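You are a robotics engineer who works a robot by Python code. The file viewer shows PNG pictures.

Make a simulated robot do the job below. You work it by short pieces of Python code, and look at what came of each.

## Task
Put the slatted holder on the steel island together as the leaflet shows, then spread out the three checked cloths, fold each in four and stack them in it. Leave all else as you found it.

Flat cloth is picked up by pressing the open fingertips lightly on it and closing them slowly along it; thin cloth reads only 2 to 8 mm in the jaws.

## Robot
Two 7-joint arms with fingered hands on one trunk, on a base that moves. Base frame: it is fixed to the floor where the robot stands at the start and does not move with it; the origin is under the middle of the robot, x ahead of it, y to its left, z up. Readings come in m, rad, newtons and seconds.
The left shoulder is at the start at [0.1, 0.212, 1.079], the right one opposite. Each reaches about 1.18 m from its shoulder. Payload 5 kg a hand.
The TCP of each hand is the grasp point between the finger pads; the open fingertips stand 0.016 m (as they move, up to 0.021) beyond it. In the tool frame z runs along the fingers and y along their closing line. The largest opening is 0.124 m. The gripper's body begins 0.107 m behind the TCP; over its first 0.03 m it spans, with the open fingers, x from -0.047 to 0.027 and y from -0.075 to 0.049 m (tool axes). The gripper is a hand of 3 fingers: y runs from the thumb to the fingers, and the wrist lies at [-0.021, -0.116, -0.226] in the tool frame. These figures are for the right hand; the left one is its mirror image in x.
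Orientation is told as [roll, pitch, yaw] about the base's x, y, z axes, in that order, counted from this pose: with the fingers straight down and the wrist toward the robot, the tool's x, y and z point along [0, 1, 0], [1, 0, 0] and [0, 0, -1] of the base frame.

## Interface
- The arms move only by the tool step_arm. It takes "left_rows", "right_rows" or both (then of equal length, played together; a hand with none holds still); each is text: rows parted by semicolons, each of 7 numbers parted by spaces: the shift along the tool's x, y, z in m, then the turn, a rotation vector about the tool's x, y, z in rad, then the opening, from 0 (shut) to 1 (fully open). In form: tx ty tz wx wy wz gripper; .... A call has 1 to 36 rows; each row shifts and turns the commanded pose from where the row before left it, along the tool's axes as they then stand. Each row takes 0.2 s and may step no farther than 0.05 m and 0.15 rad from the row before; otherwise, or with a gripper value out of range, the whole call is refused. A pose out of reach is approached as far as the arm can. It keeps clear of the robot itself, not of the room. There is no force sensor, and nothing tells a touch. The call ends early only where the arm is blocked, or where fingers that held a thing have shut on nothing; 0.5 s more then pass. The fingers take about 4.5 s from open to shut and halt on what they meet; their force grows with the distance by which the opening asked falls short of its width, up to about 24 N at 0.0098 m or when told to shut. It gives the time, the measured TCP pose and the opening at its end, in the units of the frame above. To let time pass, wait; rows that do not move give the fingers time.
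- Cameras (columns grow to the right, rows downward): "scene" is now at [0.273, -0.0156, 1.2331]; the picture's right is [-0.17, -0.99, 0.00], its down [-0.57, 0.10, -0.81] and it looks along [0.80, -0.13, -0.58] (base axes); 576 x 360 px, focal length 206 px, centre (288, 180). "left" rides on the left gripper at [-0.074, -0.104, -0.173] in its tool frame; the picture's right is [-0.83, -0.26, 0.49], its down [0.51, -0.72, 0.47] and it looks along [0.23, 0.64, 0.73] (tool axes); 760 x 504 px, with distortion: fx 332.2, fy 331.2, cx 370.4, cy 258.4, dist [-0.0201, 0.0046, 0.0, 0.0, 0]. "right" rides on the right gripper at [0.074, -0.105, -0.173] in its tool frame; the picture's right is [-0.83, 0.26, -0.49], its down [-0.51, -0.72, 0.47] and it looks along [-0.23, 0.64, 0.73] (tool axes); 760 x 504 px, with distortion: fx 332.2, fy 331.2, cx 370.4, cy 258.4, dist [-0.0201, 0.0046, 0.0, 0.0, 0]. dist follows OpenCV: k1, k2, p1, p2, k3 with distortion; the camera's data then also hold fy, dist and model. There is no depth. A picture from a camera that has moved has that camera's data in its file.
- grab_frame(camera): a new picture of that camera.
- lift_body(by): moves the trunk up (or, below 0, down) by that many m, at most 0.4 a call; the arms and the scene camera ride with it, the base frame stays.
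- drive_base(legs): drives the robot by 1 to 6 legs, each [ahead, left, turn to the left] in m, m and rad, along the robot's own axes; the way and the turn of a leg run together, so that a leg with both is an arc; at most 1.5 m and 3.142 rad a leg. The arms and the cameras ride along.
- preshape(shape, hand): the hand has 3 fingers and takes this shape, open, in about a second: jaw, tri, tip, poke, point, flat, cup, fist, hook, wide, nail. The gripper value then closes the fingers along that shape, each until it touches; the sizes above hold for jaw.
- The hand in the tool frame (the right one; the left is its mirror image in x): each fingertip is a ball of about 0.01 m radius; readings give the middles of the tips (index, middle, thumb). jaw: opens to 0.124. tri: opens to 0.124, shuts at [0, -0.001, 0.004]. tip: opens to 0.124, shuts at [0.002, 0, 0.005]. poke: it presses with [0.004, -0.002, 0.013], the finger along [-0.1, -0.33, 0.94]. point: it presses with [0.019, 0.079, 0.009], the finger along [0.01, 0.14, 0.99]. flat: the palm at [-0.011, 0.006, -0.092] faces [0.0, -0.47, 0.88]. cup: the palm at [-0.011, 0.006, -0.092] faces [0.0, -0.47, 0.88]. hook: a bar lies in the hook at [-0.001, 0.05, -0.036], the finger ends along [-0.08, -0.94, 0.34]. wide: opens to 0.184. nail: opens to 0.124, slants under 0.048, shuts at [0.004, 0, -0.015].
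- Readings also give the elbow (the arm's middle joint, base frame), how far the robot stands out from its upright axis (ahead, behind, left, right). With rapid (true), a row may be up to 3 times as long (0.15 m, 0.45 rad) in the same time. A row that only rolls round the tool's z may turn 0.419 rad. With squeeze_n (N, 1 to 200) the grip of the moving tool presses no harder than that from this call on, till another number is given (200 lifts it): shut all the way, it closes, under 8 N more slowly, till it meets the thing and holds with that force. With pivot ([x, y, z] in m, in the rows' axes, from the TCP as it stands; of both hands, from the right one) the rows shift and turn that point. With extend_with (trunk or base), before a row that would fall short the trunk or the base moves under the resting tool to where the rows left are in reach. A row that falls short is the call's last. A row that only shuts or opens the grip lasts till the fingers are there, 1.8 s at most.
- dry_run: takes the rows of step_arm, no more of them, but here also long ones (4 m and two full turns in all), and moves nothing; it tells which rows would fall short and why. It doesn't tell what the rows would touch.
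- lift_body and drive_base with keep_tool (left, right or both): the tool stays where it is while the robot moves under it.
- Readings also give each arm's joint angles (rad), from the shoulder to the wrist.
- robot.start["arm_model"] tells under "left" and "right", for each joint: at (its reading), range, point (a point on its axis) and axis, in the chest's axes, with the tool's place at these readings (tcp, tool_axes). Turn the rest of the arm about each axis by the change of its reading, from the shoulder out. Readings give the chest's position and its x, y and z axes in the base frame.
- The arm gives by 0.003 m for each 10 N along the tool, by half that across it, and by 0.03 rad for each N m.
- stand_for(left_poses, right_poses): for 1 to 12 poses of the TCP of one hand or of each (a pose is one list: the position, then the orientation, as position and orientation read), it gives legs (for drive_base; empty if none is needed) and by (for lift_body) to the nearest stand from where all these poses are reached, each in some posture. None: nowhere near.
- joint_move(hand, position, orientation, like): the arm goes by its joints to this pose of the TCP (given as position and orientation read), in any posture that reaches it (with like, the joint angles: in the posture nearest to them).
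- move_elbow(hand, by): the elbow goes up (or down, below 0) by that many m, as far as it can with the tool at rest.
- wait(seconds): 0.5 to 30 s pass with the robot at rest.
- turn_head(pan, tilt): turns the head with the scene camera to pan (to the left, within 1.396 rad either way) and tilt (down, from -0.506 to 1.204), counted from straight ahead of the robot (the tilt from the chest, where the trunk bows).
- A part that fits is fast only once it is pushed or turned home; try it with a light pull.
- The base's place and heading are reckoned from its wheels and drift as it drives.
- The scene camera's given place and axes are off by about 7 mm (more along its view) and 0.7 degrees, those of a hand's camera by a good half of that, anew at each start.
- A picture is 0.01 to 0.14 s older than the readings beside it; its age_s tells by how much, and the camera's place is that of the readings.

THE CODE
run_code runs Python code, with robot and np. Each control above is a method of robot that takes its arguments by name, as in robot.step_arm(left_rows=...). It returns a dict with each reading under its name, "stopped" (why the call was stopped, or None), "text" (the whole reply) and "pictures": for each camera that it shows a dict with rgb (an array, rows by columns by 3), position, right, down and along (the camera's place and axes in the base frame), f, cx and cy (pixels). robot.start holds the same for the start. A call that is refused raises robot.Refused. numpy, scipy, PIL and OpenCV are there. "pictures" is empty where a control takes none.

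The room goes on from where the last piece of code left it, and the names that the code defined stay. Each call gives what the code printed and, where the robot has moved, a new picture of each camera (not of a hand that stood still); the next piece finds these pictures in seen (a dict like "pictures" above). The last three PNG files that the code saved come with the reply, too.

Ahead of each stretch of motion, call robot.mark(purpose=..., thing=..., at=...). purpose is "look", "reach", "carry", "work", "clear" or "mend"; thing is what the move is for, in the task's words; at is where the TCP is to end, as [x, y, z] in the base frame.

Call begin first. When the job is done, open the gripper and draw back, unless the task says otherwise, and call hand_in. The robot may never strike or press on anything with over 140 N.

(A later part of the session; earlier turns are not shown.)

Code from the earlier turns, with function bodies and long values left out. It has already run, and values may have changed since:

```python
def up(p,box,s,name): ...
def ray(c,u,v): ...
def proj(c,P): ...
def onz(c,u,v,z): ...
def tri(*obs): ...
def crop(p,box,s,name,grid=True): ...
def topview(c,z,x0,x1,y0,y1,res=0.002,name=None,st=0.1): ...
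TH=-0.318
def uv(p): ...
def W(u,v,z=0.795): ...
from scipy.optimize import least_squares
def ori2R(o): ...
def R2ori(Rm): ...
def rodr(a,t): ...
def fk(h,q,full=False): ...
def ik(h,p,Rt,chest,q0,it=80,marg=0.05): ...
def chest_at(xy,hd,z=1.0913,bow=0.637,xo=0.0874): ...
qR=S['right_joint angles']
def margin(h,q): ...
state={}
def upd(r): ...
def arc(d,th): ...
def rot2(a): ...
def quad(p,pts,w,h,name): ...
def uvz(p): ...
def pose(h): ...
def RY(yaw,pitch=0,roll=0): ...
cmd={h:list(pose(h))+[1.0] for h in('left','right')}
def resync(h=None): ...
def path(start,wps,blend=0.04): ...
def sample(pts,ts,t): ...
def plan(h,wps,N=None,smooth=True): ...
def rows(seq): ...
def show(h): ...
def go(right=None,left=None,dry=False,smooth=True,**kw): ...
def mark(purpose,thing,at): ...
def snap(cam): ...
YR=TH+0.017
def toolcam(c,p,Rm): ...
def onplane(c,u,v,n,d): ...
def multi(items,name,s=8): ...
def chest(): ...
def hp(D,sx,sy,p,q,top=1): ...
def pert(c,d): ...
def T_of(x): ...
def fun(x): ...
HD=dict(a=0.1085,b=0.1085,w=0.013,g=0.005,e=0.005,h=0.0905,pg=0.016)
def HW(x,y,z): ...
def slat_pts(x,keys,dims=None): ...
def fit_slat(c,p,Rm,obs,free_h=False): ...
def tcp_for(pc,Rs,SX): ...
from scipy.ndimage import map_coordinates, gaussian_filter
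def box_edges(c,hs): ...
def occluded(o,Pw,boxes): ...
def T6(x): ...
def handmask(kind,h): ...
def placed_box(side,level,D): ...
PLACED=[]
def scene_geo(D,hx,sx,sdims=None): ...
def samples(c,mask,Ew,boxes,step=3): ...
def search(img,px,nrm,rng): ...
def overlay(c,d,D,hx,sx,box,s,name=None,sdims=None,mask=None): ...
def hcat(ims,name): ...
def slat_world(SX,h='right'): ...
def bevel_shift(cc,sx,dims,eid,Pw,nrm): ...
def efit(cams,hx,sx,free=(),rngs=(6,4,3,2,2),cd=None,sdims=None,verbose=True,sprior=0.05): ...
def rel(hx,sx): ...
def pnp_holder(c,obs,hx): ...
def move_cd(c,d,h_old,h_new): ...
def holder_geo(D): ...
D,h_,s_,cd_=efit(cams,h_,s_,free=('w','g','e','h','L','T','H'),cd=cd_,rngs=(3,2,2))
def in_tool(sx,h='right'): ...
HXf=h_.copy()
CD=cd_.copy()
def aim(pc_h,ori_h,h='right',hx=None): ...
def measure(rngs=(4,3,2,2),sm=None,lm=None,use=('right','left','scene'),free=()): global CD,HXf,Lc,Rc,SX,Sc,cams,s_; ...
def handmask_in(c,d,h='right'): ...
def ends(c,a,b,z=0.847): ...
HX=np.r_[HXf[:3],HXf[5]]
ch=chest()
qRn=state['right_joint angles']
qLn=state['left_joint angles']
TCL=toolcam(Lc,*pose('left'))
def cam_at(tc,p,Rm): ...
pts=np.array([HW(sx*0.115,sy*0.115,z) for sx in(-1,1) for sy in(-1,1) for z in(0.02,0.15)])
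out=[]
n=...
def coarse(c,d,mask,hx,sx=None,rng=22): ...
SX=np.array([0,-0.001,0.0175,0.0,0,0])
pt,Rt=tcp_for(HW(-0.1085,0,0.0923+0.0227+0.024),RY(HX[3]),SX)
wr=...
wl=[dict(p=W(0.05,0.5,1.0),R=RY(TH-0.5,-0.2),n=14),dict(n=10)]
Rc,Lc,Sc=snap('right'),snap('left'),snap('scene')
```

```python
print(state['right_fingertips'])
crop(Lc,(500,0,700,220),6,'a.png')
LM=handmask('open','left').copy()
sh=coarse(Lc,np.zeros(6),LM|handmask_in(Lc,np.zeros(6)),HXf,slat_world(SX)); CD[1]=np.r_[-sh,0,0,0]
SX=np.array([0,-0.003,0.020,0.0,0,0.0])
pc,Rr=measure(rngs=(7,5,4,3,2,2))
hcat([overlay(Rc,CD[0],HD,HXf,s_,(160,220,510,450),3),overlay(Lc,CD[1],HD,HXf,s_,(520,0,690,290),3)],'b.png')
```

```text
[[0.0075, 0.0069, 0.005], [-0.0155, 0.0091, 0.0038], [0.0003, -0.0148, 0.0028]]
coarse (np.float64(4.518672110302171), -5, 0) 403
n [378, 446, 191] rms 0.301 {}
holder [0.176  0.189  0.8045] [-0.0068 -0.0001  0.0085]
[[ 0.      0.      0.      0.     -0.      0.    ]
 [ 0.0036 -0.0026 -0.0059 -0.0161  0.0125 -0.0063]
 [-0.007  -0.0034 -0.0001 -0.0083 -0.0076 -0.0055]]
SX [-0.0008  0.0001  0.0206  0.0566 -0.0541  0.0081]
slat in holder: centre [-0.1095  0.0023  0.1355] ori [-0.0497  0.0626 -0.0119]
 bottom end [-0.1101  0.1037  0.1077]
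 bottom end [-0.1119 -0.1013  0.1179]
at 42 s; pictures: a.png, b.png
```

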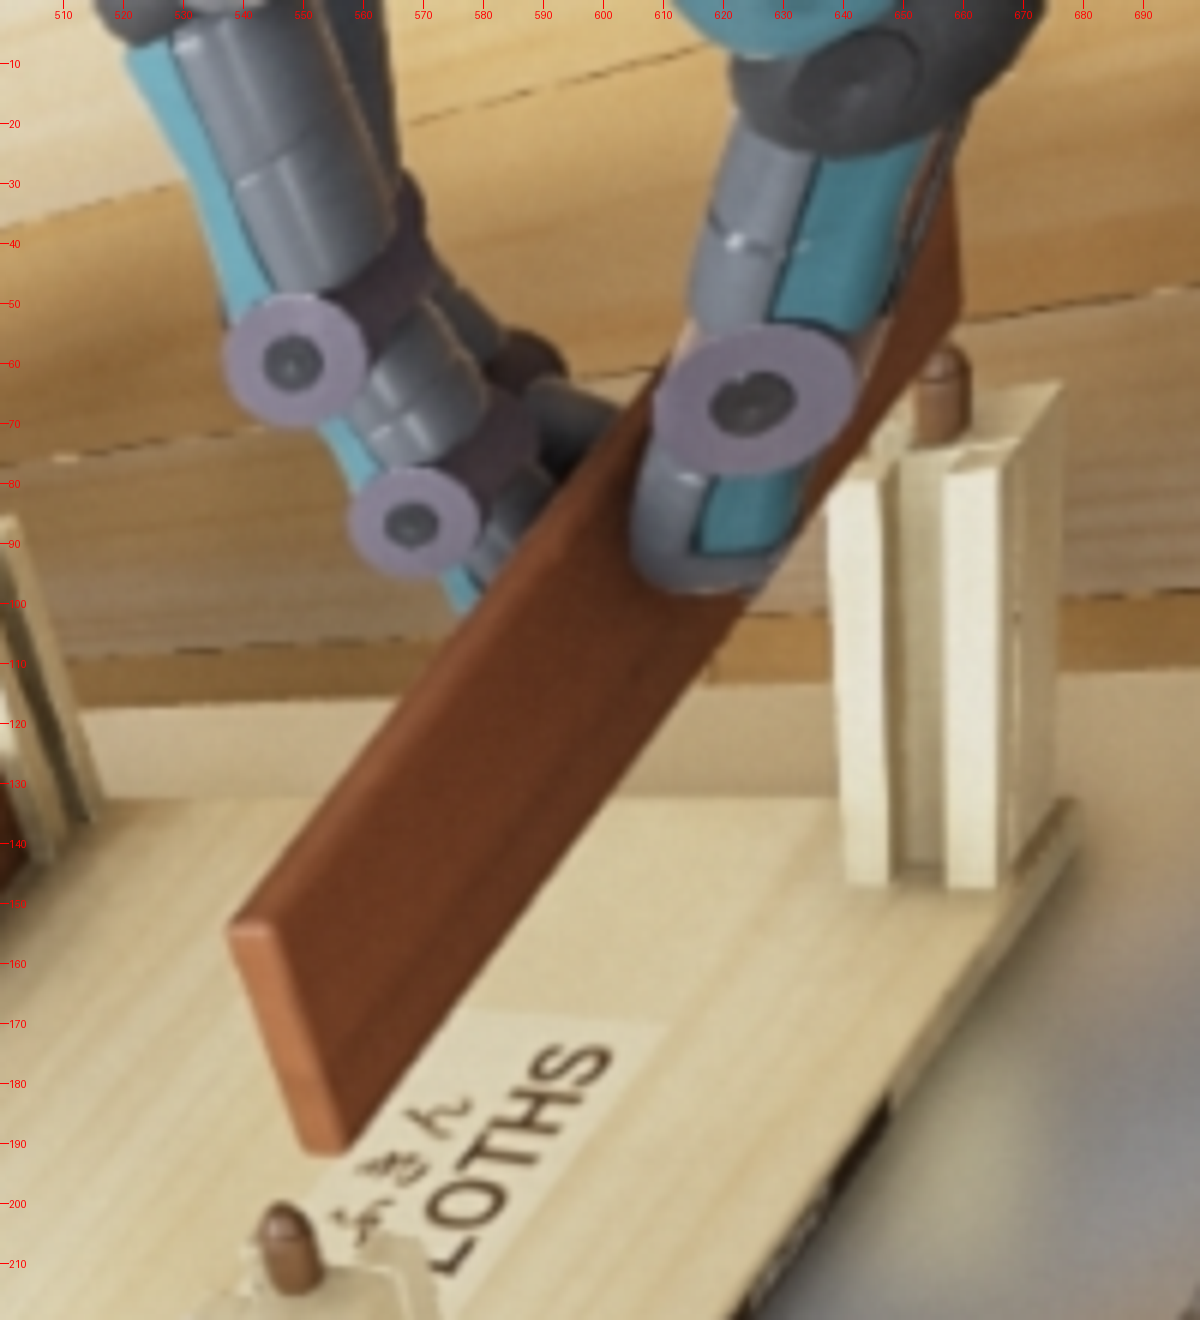

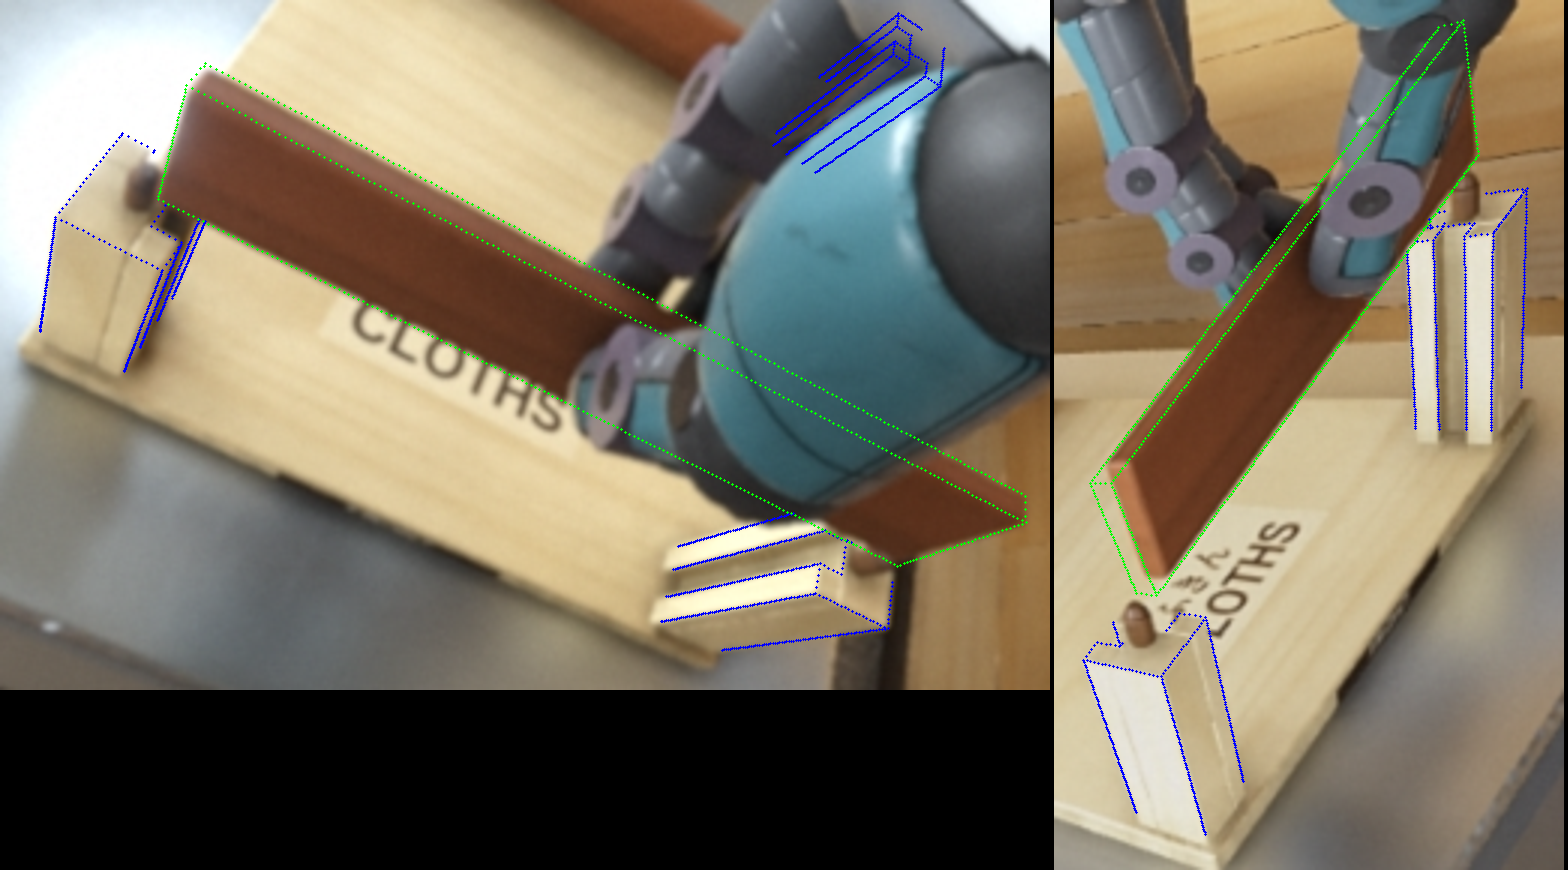

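```python
def seed_slat(obs,sx0=None,dims=None):
    """obs: list of (camera index, key, px)"""
    cs=[pert(c,d) for c,d in zip((Rc,Lc,Sc),CD)]; dims=np.array([HD['L'],HD['T'],HD['H']]) if dims is None else dims
    x0=slat_world(SX)
    def f(x): return np.r_[np.concatenate([(proj(cs[i],slat_pts(x,[k],dims))[0]-px) for i,k,px in obs]),(x[:3]-x0[:3])/0.02]
    s=least_squares(f,x0,x_scale=0.01); print('seed',np.abs(s.fun).max().round(2)); return in_tool(s.x)
SX=seed_slat([(1,(1,1,-1),(537.3,153.5)),(1,(1,-1,-1),(545,153.3)),(1,(1,1,1),(550,192)),(1,(1,-1,1),(557.5,192)),(1,(-1,-1,1),(660,51)),(0,(1,-1,1),(213.5,287)),(0,(1,1,-1),(228.5,242)),(0,(-1,-1,1),(459,408)),(0,(-1,-1,-1),(501.5,394))]); print(SX)
pc,Rr=measure(rngs=(3,2,2),free=('L','T','H'))
hcat([overlay(Rc,CD[0],HD,HXf,s_,(160,220,510,450),3),overlay(Lc,CD[1],HD,HXf,s_,(520,0,690,290),3)],'b.png')
```

```text
seed 1.72
[-0.0027 -0.0015  0.0182  0.0343 -0.0187 -0.0187]
n [377, 460, 190] rms 0.286 {'L': 0.2046, 'T': 0.0074, 'H': 0.045}
holder [0.1759 0.1891 0.8044] [-0.0056  0.002   0.0081]
[[ 0.      0.      0.      0.     -0.      0.    ]
 [ 0.0052 -0.003  -0.0045 -0.0139  0.0165 -0.0071]
 [-0.0063 -0.0049 -0.0011 -0.0045 -0.006  -0.0054]]
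SX [-0.0017 -0.0016  0.0174  0.034  -0.0186 -0.0174]
slat in holder: centre [-0.1114  0.0015  0.1386] ori [-0.0144  0.038   0.0152]
 bottom end [-0.1139  0.1038  0.1144]
 bottom end [-0.1106 -0.1014  0.1174]
at 42 s; pictures: b.png
```

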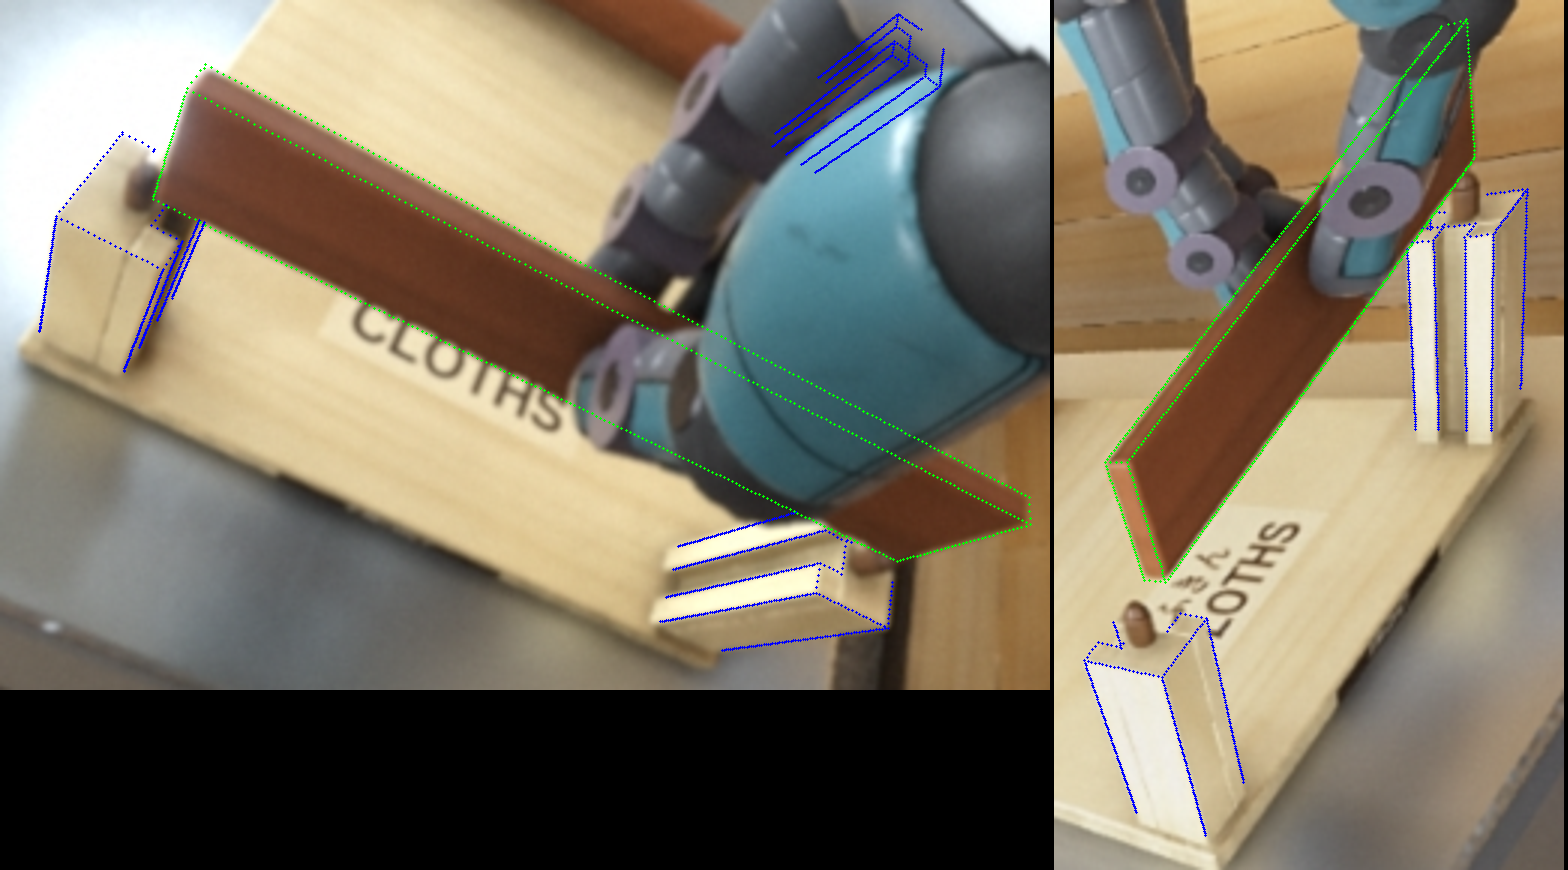

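```python
HD.update(L=0.2046,T=0.0074,H=0.045); zc=HD['h']+HD['H']/2
A_=HD['a']
r=go(right=[dict(**aim([-A_,0,zc+0.018],[0,0,0]),v=0.006),dict(**aim([-A_,0,zc+0.003],[0,0,0]),v=0.008)],smooth=False)
pc,Rr=measure()
def views(bl=(490,0,700,290)):
    hcat([overlay(Rc,CD[0],HD,HXf,s_,(160,200,540,460),3),overlay(Lc,CD[1],HD,HXf,s_,bl,3)],'b.png')
views()
```

```text
right t 43.6 p [ 0.7598 -0.0443  0.9401] uv [0.0689 0.1898] ori [ 0.016 -0.04  -0.327] open 0.0025 err [ 0.0009  0.0009 -0.0002] aerr [ 0.0004 -0.0023 -0.0034] q [2.684, 0.106, -1.754, 2.1, -1.503, 1.857, -0.426]
n [397, 403, 172] rms 0.327 {}
holder [0.1763 0.1892 0.8037] [-0.0028  0.0012  0.0088]
[[-0.      0.      0.      0.     -0.      0.    ]
 [ 0.0043 -0.004  -0.0045 -0.0113  0.014  -0.0062]
 [-0.0054 -0.0058 -0.0006 -0.0033 -0.0036 -0.0047]]
SX [-0.0003  0.0005  0.0221  0.0455 -0.0378 -0.0538]
slat in holder: centre [-0.1061  0.0012  0.1142] ori [-0.0198  0.0049  0.0358]
 bottom end [-0.1098  0.103   0.0897]
 bottom end [-0.1025 -0.1015  0.0938]
at 44 s; pictures: scene, right, b.png
```

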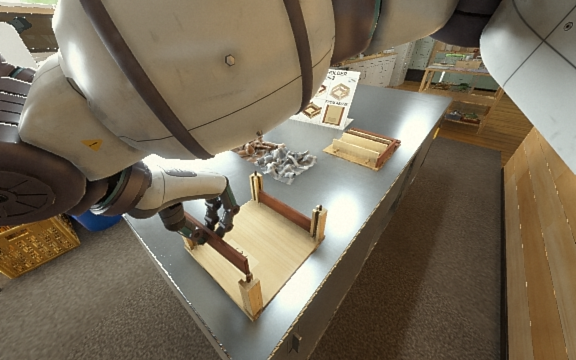

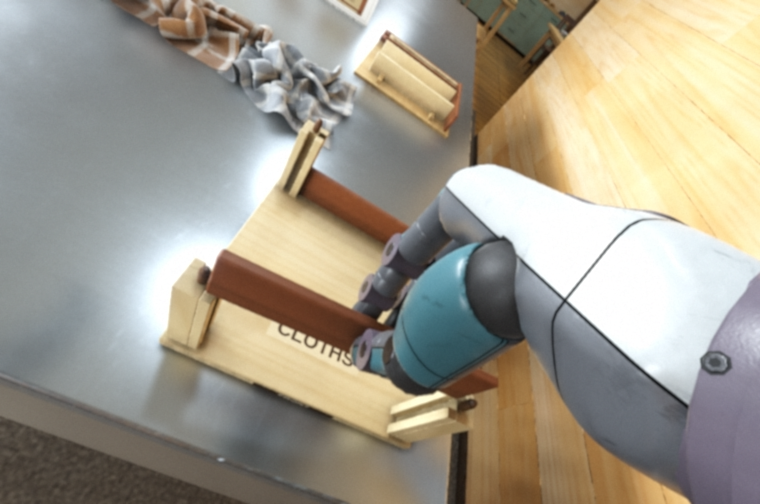

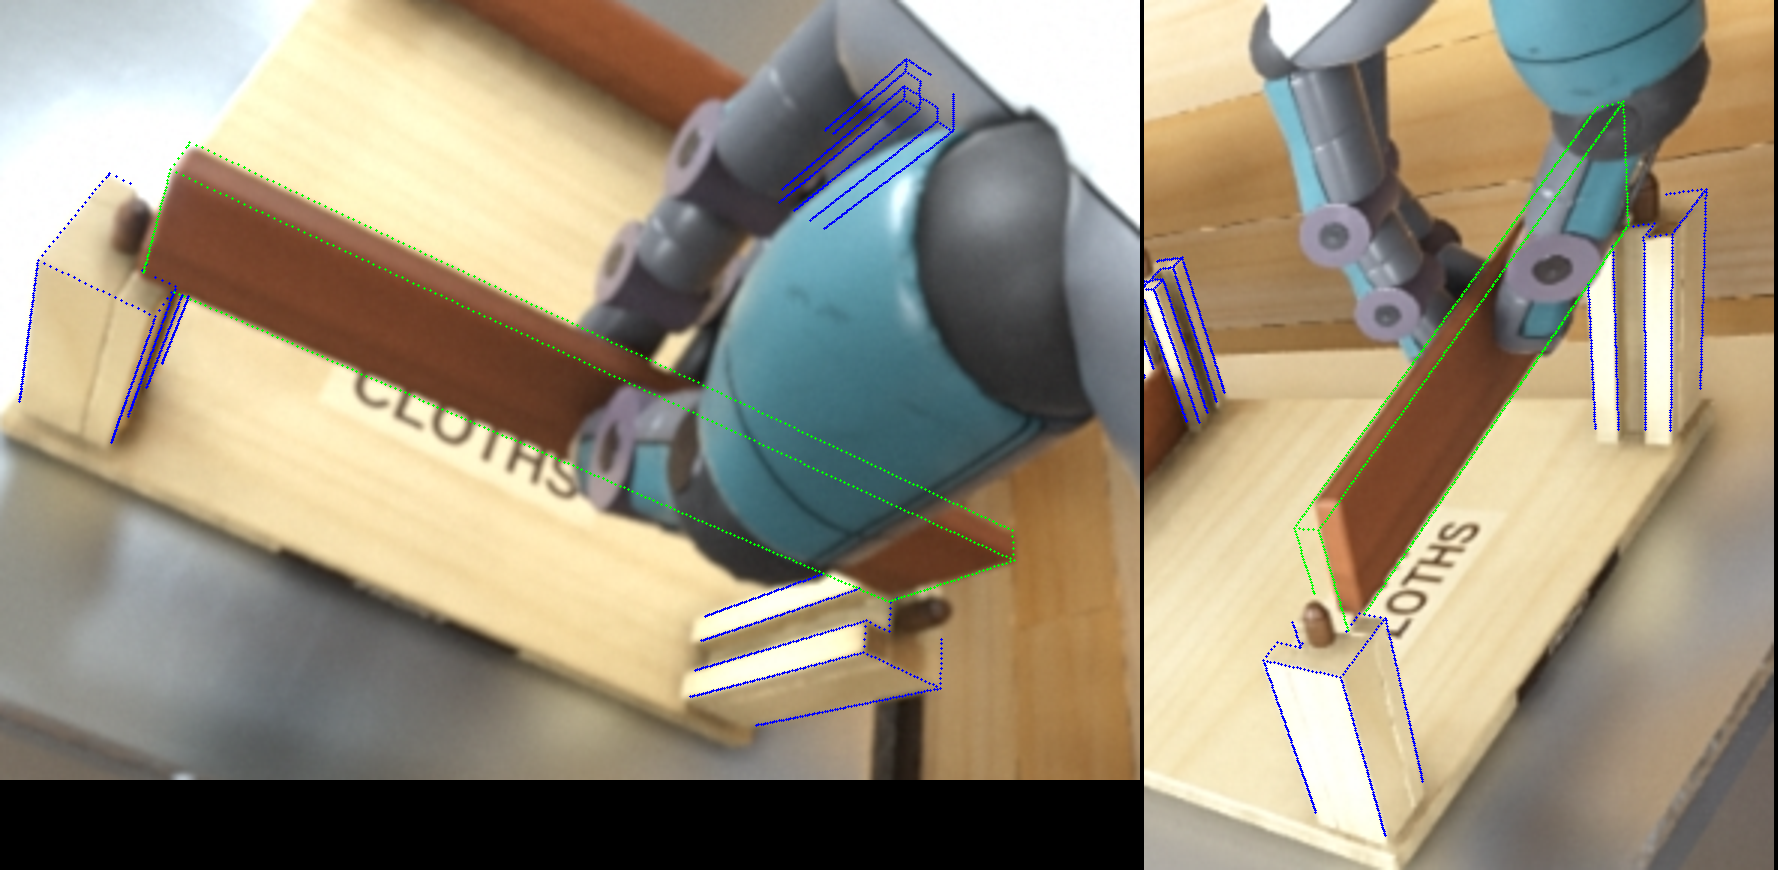

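```python
print(state['right_fingertips'])
multi([(Lc,(530,150,590,225)),(Rc,(190,240,250,315)),(Rc,(430,350,510,425))],'a.png',8)
```

```text
[[0.0104, 0.0064, 0.0037], [-0.0159, 0.0089, 0.005], [0.0003, -0.0148, 0.0028]]
at 44 s; pictures: a.png
```

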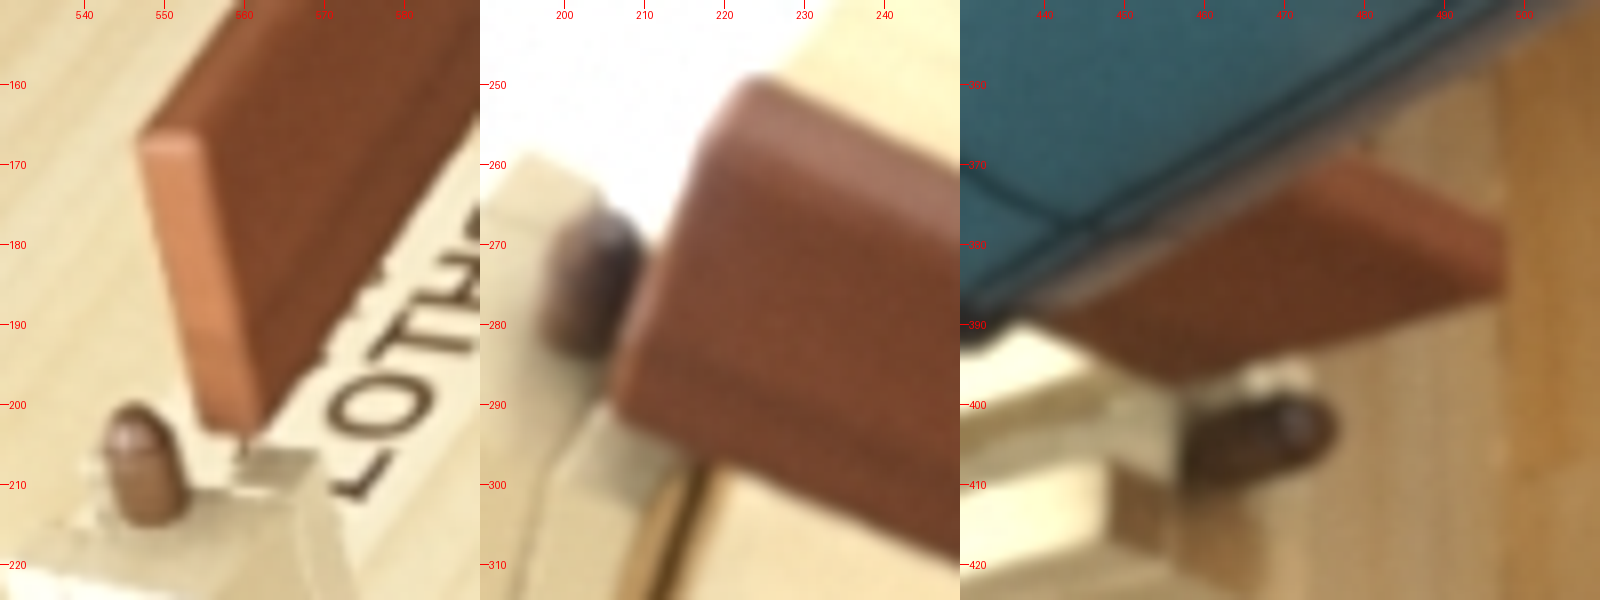

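```python
SX=seed_slat([(1,(1,1,-1),(546.5,166.3)),(1,(1,-1,-1),(555,166)),(1,(1,1,1),(554.7,203.7)),(1,(1,-1,1),(562.3,203.7)),(0,(1,-1,1),(205.3,291)),(0,(1,1,-1),(224.5,248)),(0,(-1,-1,1),(456,398.5)),(0,(-1,-1,-1),(498,386.3))]); print(SX)
pc,Rr=measure(rngs=(3,2,2))
views()
```

```text
seed 1.39
[-0.0017 -0.0014  0.0176  0.0179  0.0173 -0.089 ]
n [394, 418, 172] rms 0.285 {}
holder [0.1763 0.1892 0.804 ] [-0.0056  0.002   0.0074]
[[-0.      0.      0.      0.     -0.      0.    ]
 [ 0.0059 -0.0027 -0.0046 -0.0142  0.0171 -0.0078]
 [-0.0055 -0.005  -0.0011 -0.0042 -0.004  -0.0056]]
SX [-0.0009 -0.0019  0.0173  0.0245  0.0109 -0.0822]
slat in holder: centre [-0.1087  0.0001  0.1186] ori [ 0.0303 -0.0187  0.0663]
 bottom end [-0.1152  0.1028  0.0992]
 bottom end [-0.1015 -0.1013  0.093 ]
at 44 s; pictures: b.png
```

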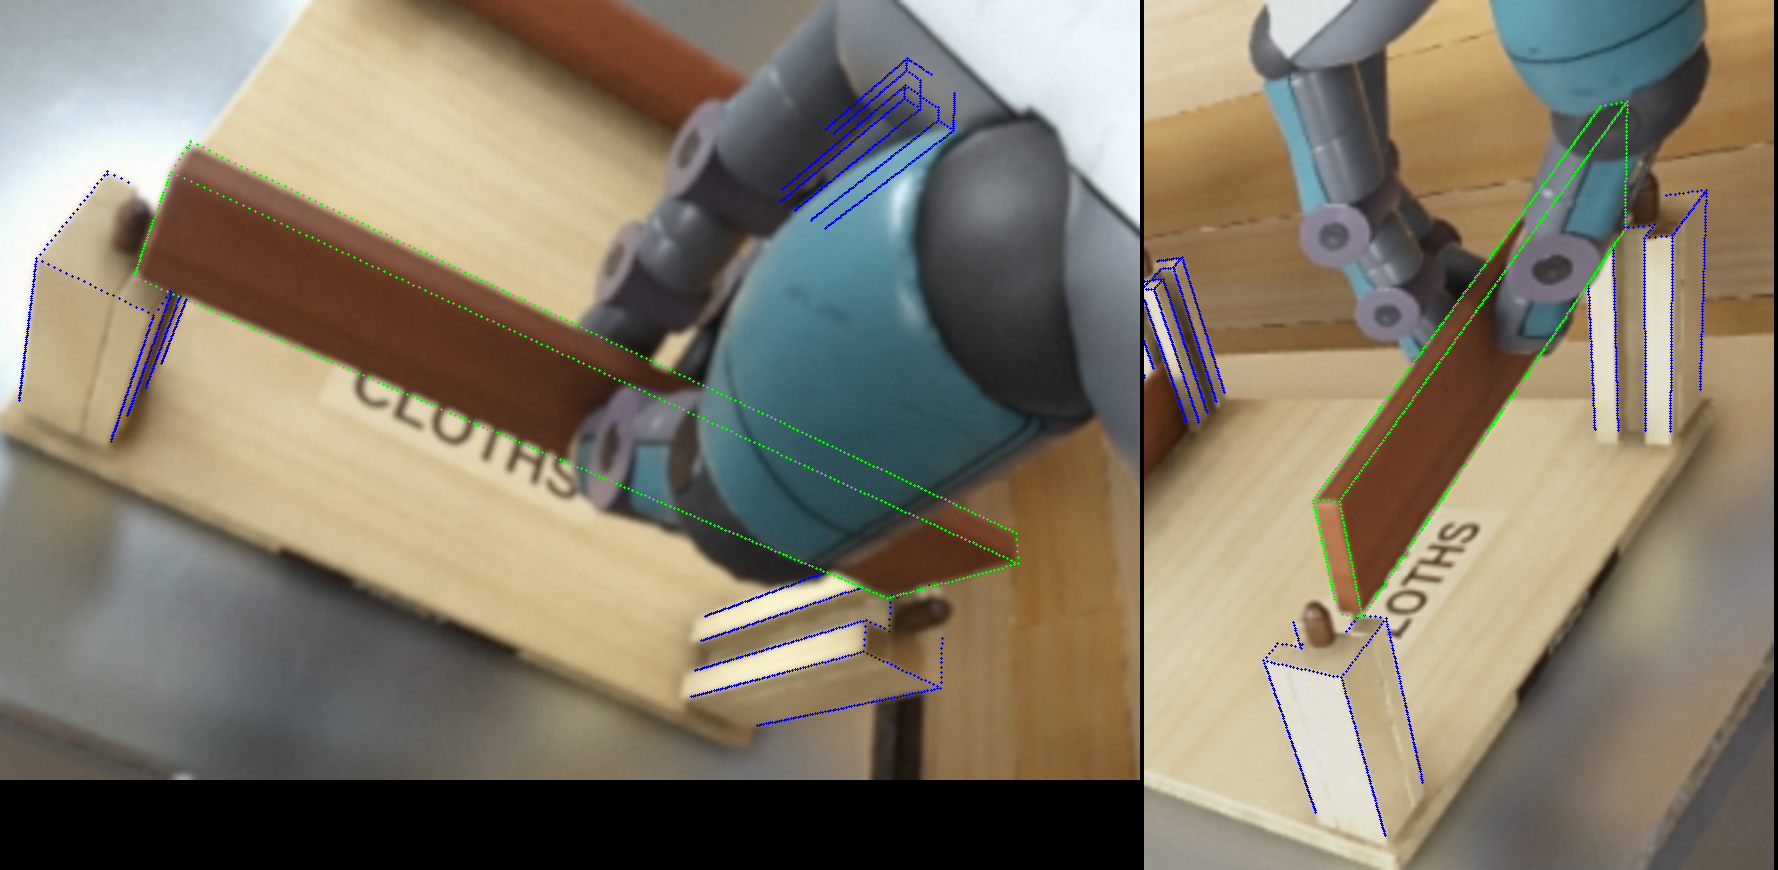

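```python
r=go(right=[dict(**aim([-A_,0,zc+0.005],[0,0,0.04]),n=1),dict(**aim([-A_,0,zc+0.003],[0,0,0]),n=2)],smooth=False)
print(state['right_fingertips'])
pc,Rr=measure(rngs=(5,4,3,2,2))
views()
```

```text
right t 45.1 p [ 0.7598 -0.044   0.939 ] uv [0.0688 0.19  ] ori [-0.017 -0.021 -0.393] open 0.0026 err [ 0.0003  0.001  -0.0004] aerr [ 0.0002  0.0011 -0.0038] q [2.674, 0.099, -1.752, 2.059, -1.447, 1.874, -0.405]
[[0.0104, 0.0064, 0.0037], [-0.0159, 0.0089, 0.005], [0.0003, -0.0148, 0.0028]]
n [377, 414, 171] rms 0.305 {}
holder [0.1759 0.189  0.8039] [-0.0043  0.0016  0.0076]
[[ 0.      0.      0.      0.     -0.      0.    ]
 [ 0.0053 -0.0033 -0.0043 -0.0129  0.0168 -0.0077]
 [-0.0061 -0.0055 -0.0014 -0.0032 -0.0046 -0.0054]]
SX [-0.0008 -0.0019  0.0172  0.0229  0.0132 -0.0792]
slat in holder: centre [-0.1088  0.0004  0.1177] ori [-0.      0.0019 -0.0036]
 bottom end [-0.1085  0.1027  0.0952]
 bottom end [-0.1092 -0.1019  0.0952]
at 45 s; pictures: scene, right, b.png
```

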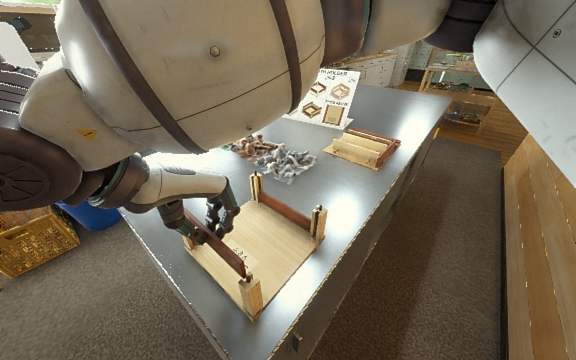

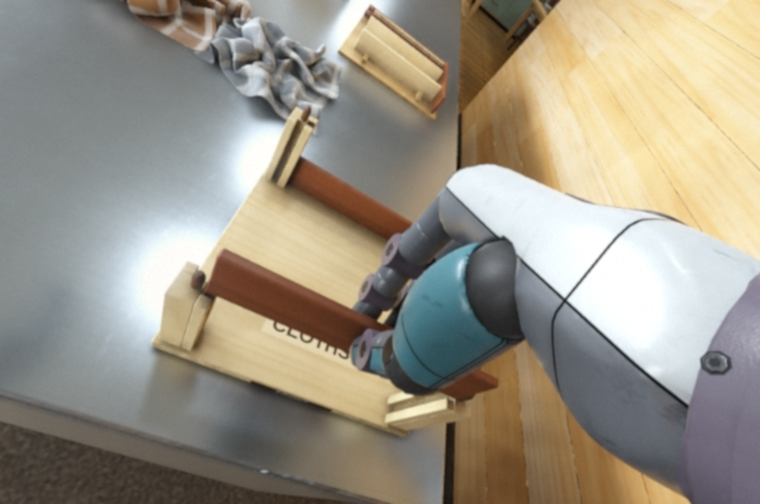

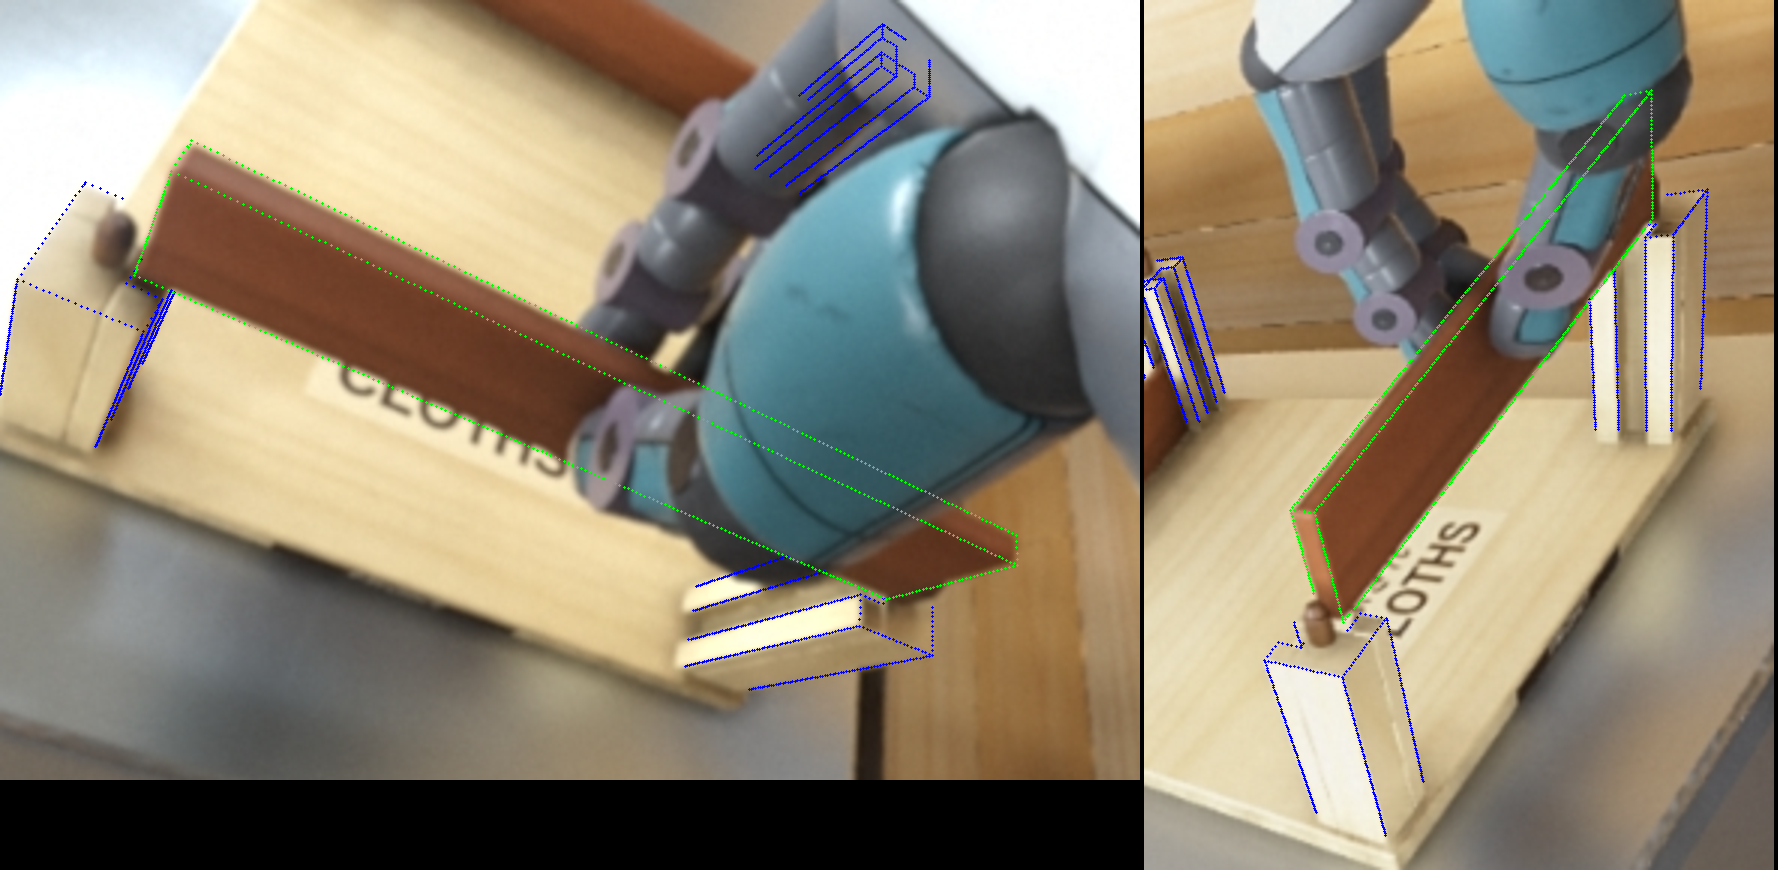

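```python
def insert(xy,yaw,level,thing):
    global r,pc,Rr
    zb=HD['H']*(level+0.5)
    mark("work",thing,HW(xy[0],xy[1],zb+SX[2]))
    e0=pose('right')[0][2]-cmd['right'][0][2]
    r=go(right=[dict(**aim([xy[0],xy[1],zc+0.0015],[0,0,yaw]),n=1),dict(**aim([xy[0],xy[1],zc-0.008],[0,0,yaw]),n=2)],smooth=False)
    e1=pose('right')[0][2]-cmd['right'][0][2]
    pc,Rr=measure()
    if e1-e0>0.002 or abs(pc[2]-(zc-0.008))>0.002 or abs(Rr[2,0])>0.02:
        print('NOT IN'); return False
    p_=cmd['right'][0]; dz=pc[2]-zb+0.001
    r=go(right=[dict(p=p_+[0,0,-dz+0.012],v=0.018),dict(p=p_+[0,0,-dz],v=0.006)],smooth=False)
    pc,Rr=measure(); return True
print(state['t'],pose('right')[0],cmd['right'][0])
insert((-A_,0),0,0,"dark slat")
views()
```

```text
45.1 [ 0.7598 -0.044   0.939 ] [ 0.7595 -0.045   0.9394]
right t 46.1 p [ 0.7598 -0.0449  0.9288] uv [0.0691 0.1892] ori [-0.019 -0.021 -0.391] open 0.0027 err [0.0001 0.0005 0.0004] aerr [-0.0011  0.0036 -0.0054] q [2.66, 0.096, -1.765, 2.065, -1.459, 1.868, -0.396]
n [380, 388, 168] rms 0.305 {}
holder [0.1759 0.1885 0.8041] [-0.0075  0.0019  0.0097]
[[-0.      0.      0.      0.     -0.      0.    ]
 [ 0.0054 -0.0024 -0.0052 -0.0155  0.0171 -0.0076]
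 [-0.0042 -0.0052 -0.0009 -0.0038  0.0002 -0.0049]]
SX [-0.0007 -0.0016  0.0175  0.0215  0.0079 -0.0785]
slat in holder: centre [-0.1082 -0.      0.1071] ori [-0.0042  0.0011 -0.0045]
 bottom end [-0.1078  0.1022  0.0841]
 bottom end [-0.1087 -0.1024  0.085 ]
right t 47.7 p [ 0.76   -0.0447  0.8454] uv [0.0692 0.1894] ori [-0.017 -0.021 -0.391] open 0.0029 err [0.0003 0.0007 0.0025] aerr [ 0.0008  0.0029 -0.0054] q [2.566, 0.054, -1.871, 2.077, -1.569, 1.805, -0.319]
n [474, 283, 120] rms 0.342 {}
holder [0.1758 0.1891 0.8055] [-0.0096  0.0021  0.0119]
[[-0.      0.      0.      0.     -0.      0.    ]
 [ 0.0048 -0.0014 -0.0046 -0.0175  0.0172 -0.0055]
 [-0.0022 -0.0034 -0.0003 -0.0067  0.0018 -0.0033]]
SX [-0.0014 -0.0016  0.0172  0.031   0.0127 -0.0835]
slat in holder: centre [-0.108  -0.0002  0.0227] ori [ 0.0051  0.0103 -0.0017]
 bottom end [-0.108   0.1022  0.0007]
 bottom end [-0.1084 -0.1024 -0.0004]
at 48 s; pictures: scene, right, b.png
```

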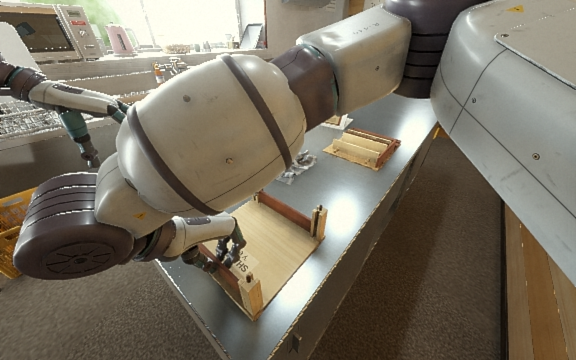

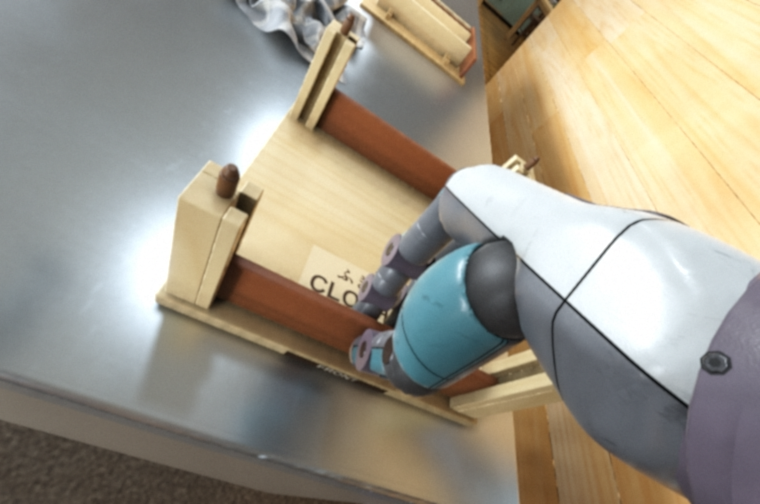

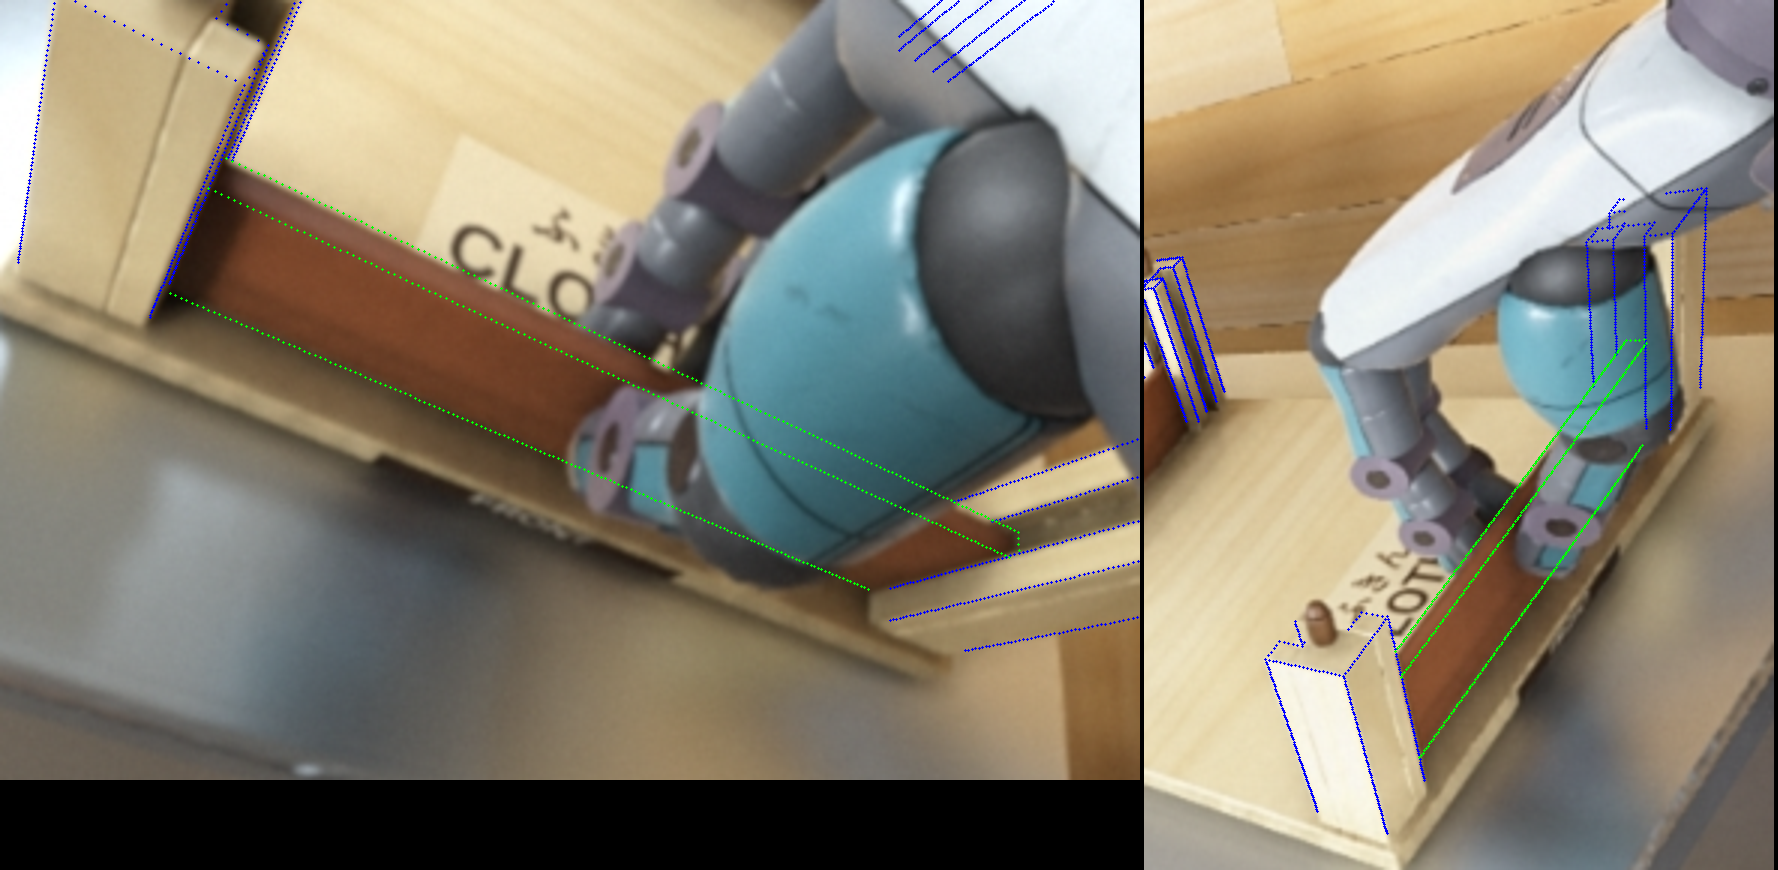

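```python
PLACED.append(('F',0))
qRn=state['right_joint angles']
P_=dict(dxp=(0.79,0.104,0.84,1.571),dxm=(0.79,0.104,0.84,-1.571),l1=(0.744,0.216,0.84,0),d3=(0.856,0.216,0.84,0),r2=(0.966,0.216,0.82,0),r2h=(0.966,0.216,0.9,0),B=(0.284,0.19,0.9,0),
 Lp=(0.176,0.298,0.96,1.571),Rp=(0.176,0.08,0.85,1.571),Rph=(0.176,0.08,0.96,1.571),Lm=(0.176,0.298,0.9,-1.571),Rm=(0.176,0.08,0.9,-1.571))
print(list(P_))
res=[]
for ub in (-0.1,-0.03,0.04,0.11,0.2,0.3,0.4):
 for vb in (-0.27,-0.33):
  for hd in (0.5,0.7,0.9,1.1,1.3,1.5):
    ch=chest_at(W(ub,vb)[:2],TH+hd); es={}
    for k,(u,v,z,yaw) in P_.items():
        q0=[2.4,0.6,-1.8,1.6,-1.8,1.5,np.clip(-1.2-yaw,-2.9,2.9)]
        es[k]=ik('right',W(u,v,z),RY(TH+yaw),ch,q0,it=30,marg=0.06)[1]
    sc_=max(es['l1'],es['d3'],es['r2'],es['B'],min(es['Lp'],es['Lm']),min(max(es['Rp'],es['Rph']),es['Rm']),min(es['dxp'],es['dxm']))
    res.append((round(sc_,4),ub,vb,hd,np.round(list(es.values()),3)))
res.sort(key=lambda r:r[0])
for r_ in res[:22]: print(*r_)
```

```text
['dxp', 'dxm', 'l1', 'd3', 'r2', 'r2h', 'B', 'Lp', 'Rp', 'Rph', 'Lm', 'Rm']
0.0 -0.03 -0.27 1.1 [0.081 0.    0.    0.    0.    0.    0.    0.    0.111 0.091 0.    0.   ]
0.0001 -0.1 -0.33 1.3 [0.11  0.    0.    0.    0.    0.    0.    0.    0.094 0.076 0.    0.   ]
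0.0001 -0.03 -0.27 0.5 [0.095 0.    0.    0.    0.    0.    0.    0.    0.006 0.    0.07  0.   ]
0.0001 -0.03 -0.27 0.9 [0.072 0.    0.    0.    0.    0.    0.    0.    0.075 0.058 0.    0.   ]
0.0001 -0.03 -0.33 0.7 [0.08  0.    0.    0.    0.    0.    0.    0.    0.    0.    0.027 0.   ]
0.0001 -0.03 -0.33 0.9 [0.068 0.    0.    0.    0.    0.    0.    0.    0.028 0.014 0.    0.   ]
0.0001 -0.03 -0.33 1.1 [0.071 0.    0.    0.    0.    0.    0.    0.    0.064 0.048 0.    0.   ]
0.0001 -0.03 -0.33 1.3 [0.082 0.    0.    0.    0.    0.    0.    0.    0.1   0.082 0.    0.   ]
0.0001 0.04 -0.27 0.5 [0.054 0.    0.    0.    0.    0.    0.    0.    0.006 0.    0.106 0.   ]
0.0001 0.04 -0.27 0.7 [0.046 0.    0.    0.    0.    0.    0.    0.    0.036 0.022 0.019 0.   ]
0.0001 0.04 -0.27 0.9 [0.044 0.    0.    0.    0.    0.    0.    0.    0.068 0.051 0.    0.   ]
0.0001 0.04 -0.33 0.9 [0.039 0.    0.    0.    0.    0.    0.    0.    0.022 0.009 0.    0.   ]
0.0001 0.04 -0.33 1.1 [0.042 0.    0.    0.    0.    0.    0.    0.    0.056 0.041 0.    0.   ]
0.0001 0.04 -0.33 1.3 [0.046 0.    0.    0.    0.    0.    0.    0.    0.092 0.074 0.    0.   ]
0.0001 0.11 -0.27 0.7 [0.017 0.    0.    0.    0.    0.    0.    0.    0.021 0.008 0.077 0.   ]
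0.0001 0.11 -0.27 0.9 [0.015 0.    0.    0.    0.    0.    0.    0.    0.048 0.034 0.    0.   ]
0.0001 0.11 -0.27 1.5 [0.04  0.    0.    0.    0.    0.    0.    0.    0.142 0.12  0.    0.   ]
0.0001 0.11 -0.33 1.1 [0.012 0.    0.    0.    0.    0.    0.    0.    0.037 0.023 0.    0.   ]
0.0001 0.11 -0.33 1.3 [0.018 0.    0.    0.    0.    0.    0.    0.    0.071 0.054 0.    0.   ]
0.0001 0.2 -0.27 0.9 [0.    0.    0.    0.    0.    0.    0.    0.    0.009 0.    0.03  0.   ]
0.0001 0.2 -0.27 1.1 [0.    0.    0.    0.    0.    0.    0.    0.    0.034 0.02  0.    0.   ]
0.0001 0.2 -0.27 1.3 [0.    0.    0.    0.    0.    0.    0.    0.    0.06  0.045 0.    0.   ]
at 48 s; pictures: none, as the robot has not moved
```

```python
crop(Lc,(540,110,660,205),10,'a.png')
p,Rm=pose('right'); TL=toolcam(pert(Lc,CD[1]),p,Rm); TR=toolcam(Rc,p,Rm)
print(state['right_fingertips'],proj(TL,np.array(state['right_fingertips'])))
crop(Rc,(335,220,425,380),6,'b.png')
```

```text
[[0.0104, 0.0064, 0.0037], [-0.0151, 0.0087, 0.0037], [0.0003, -0.0148, 0.0028]] [[597.8376 184.2361]
 [608.9469 168.7468]
 [623.3535 181.0185]]
at 48 s; pictures: a.png, b.png
```

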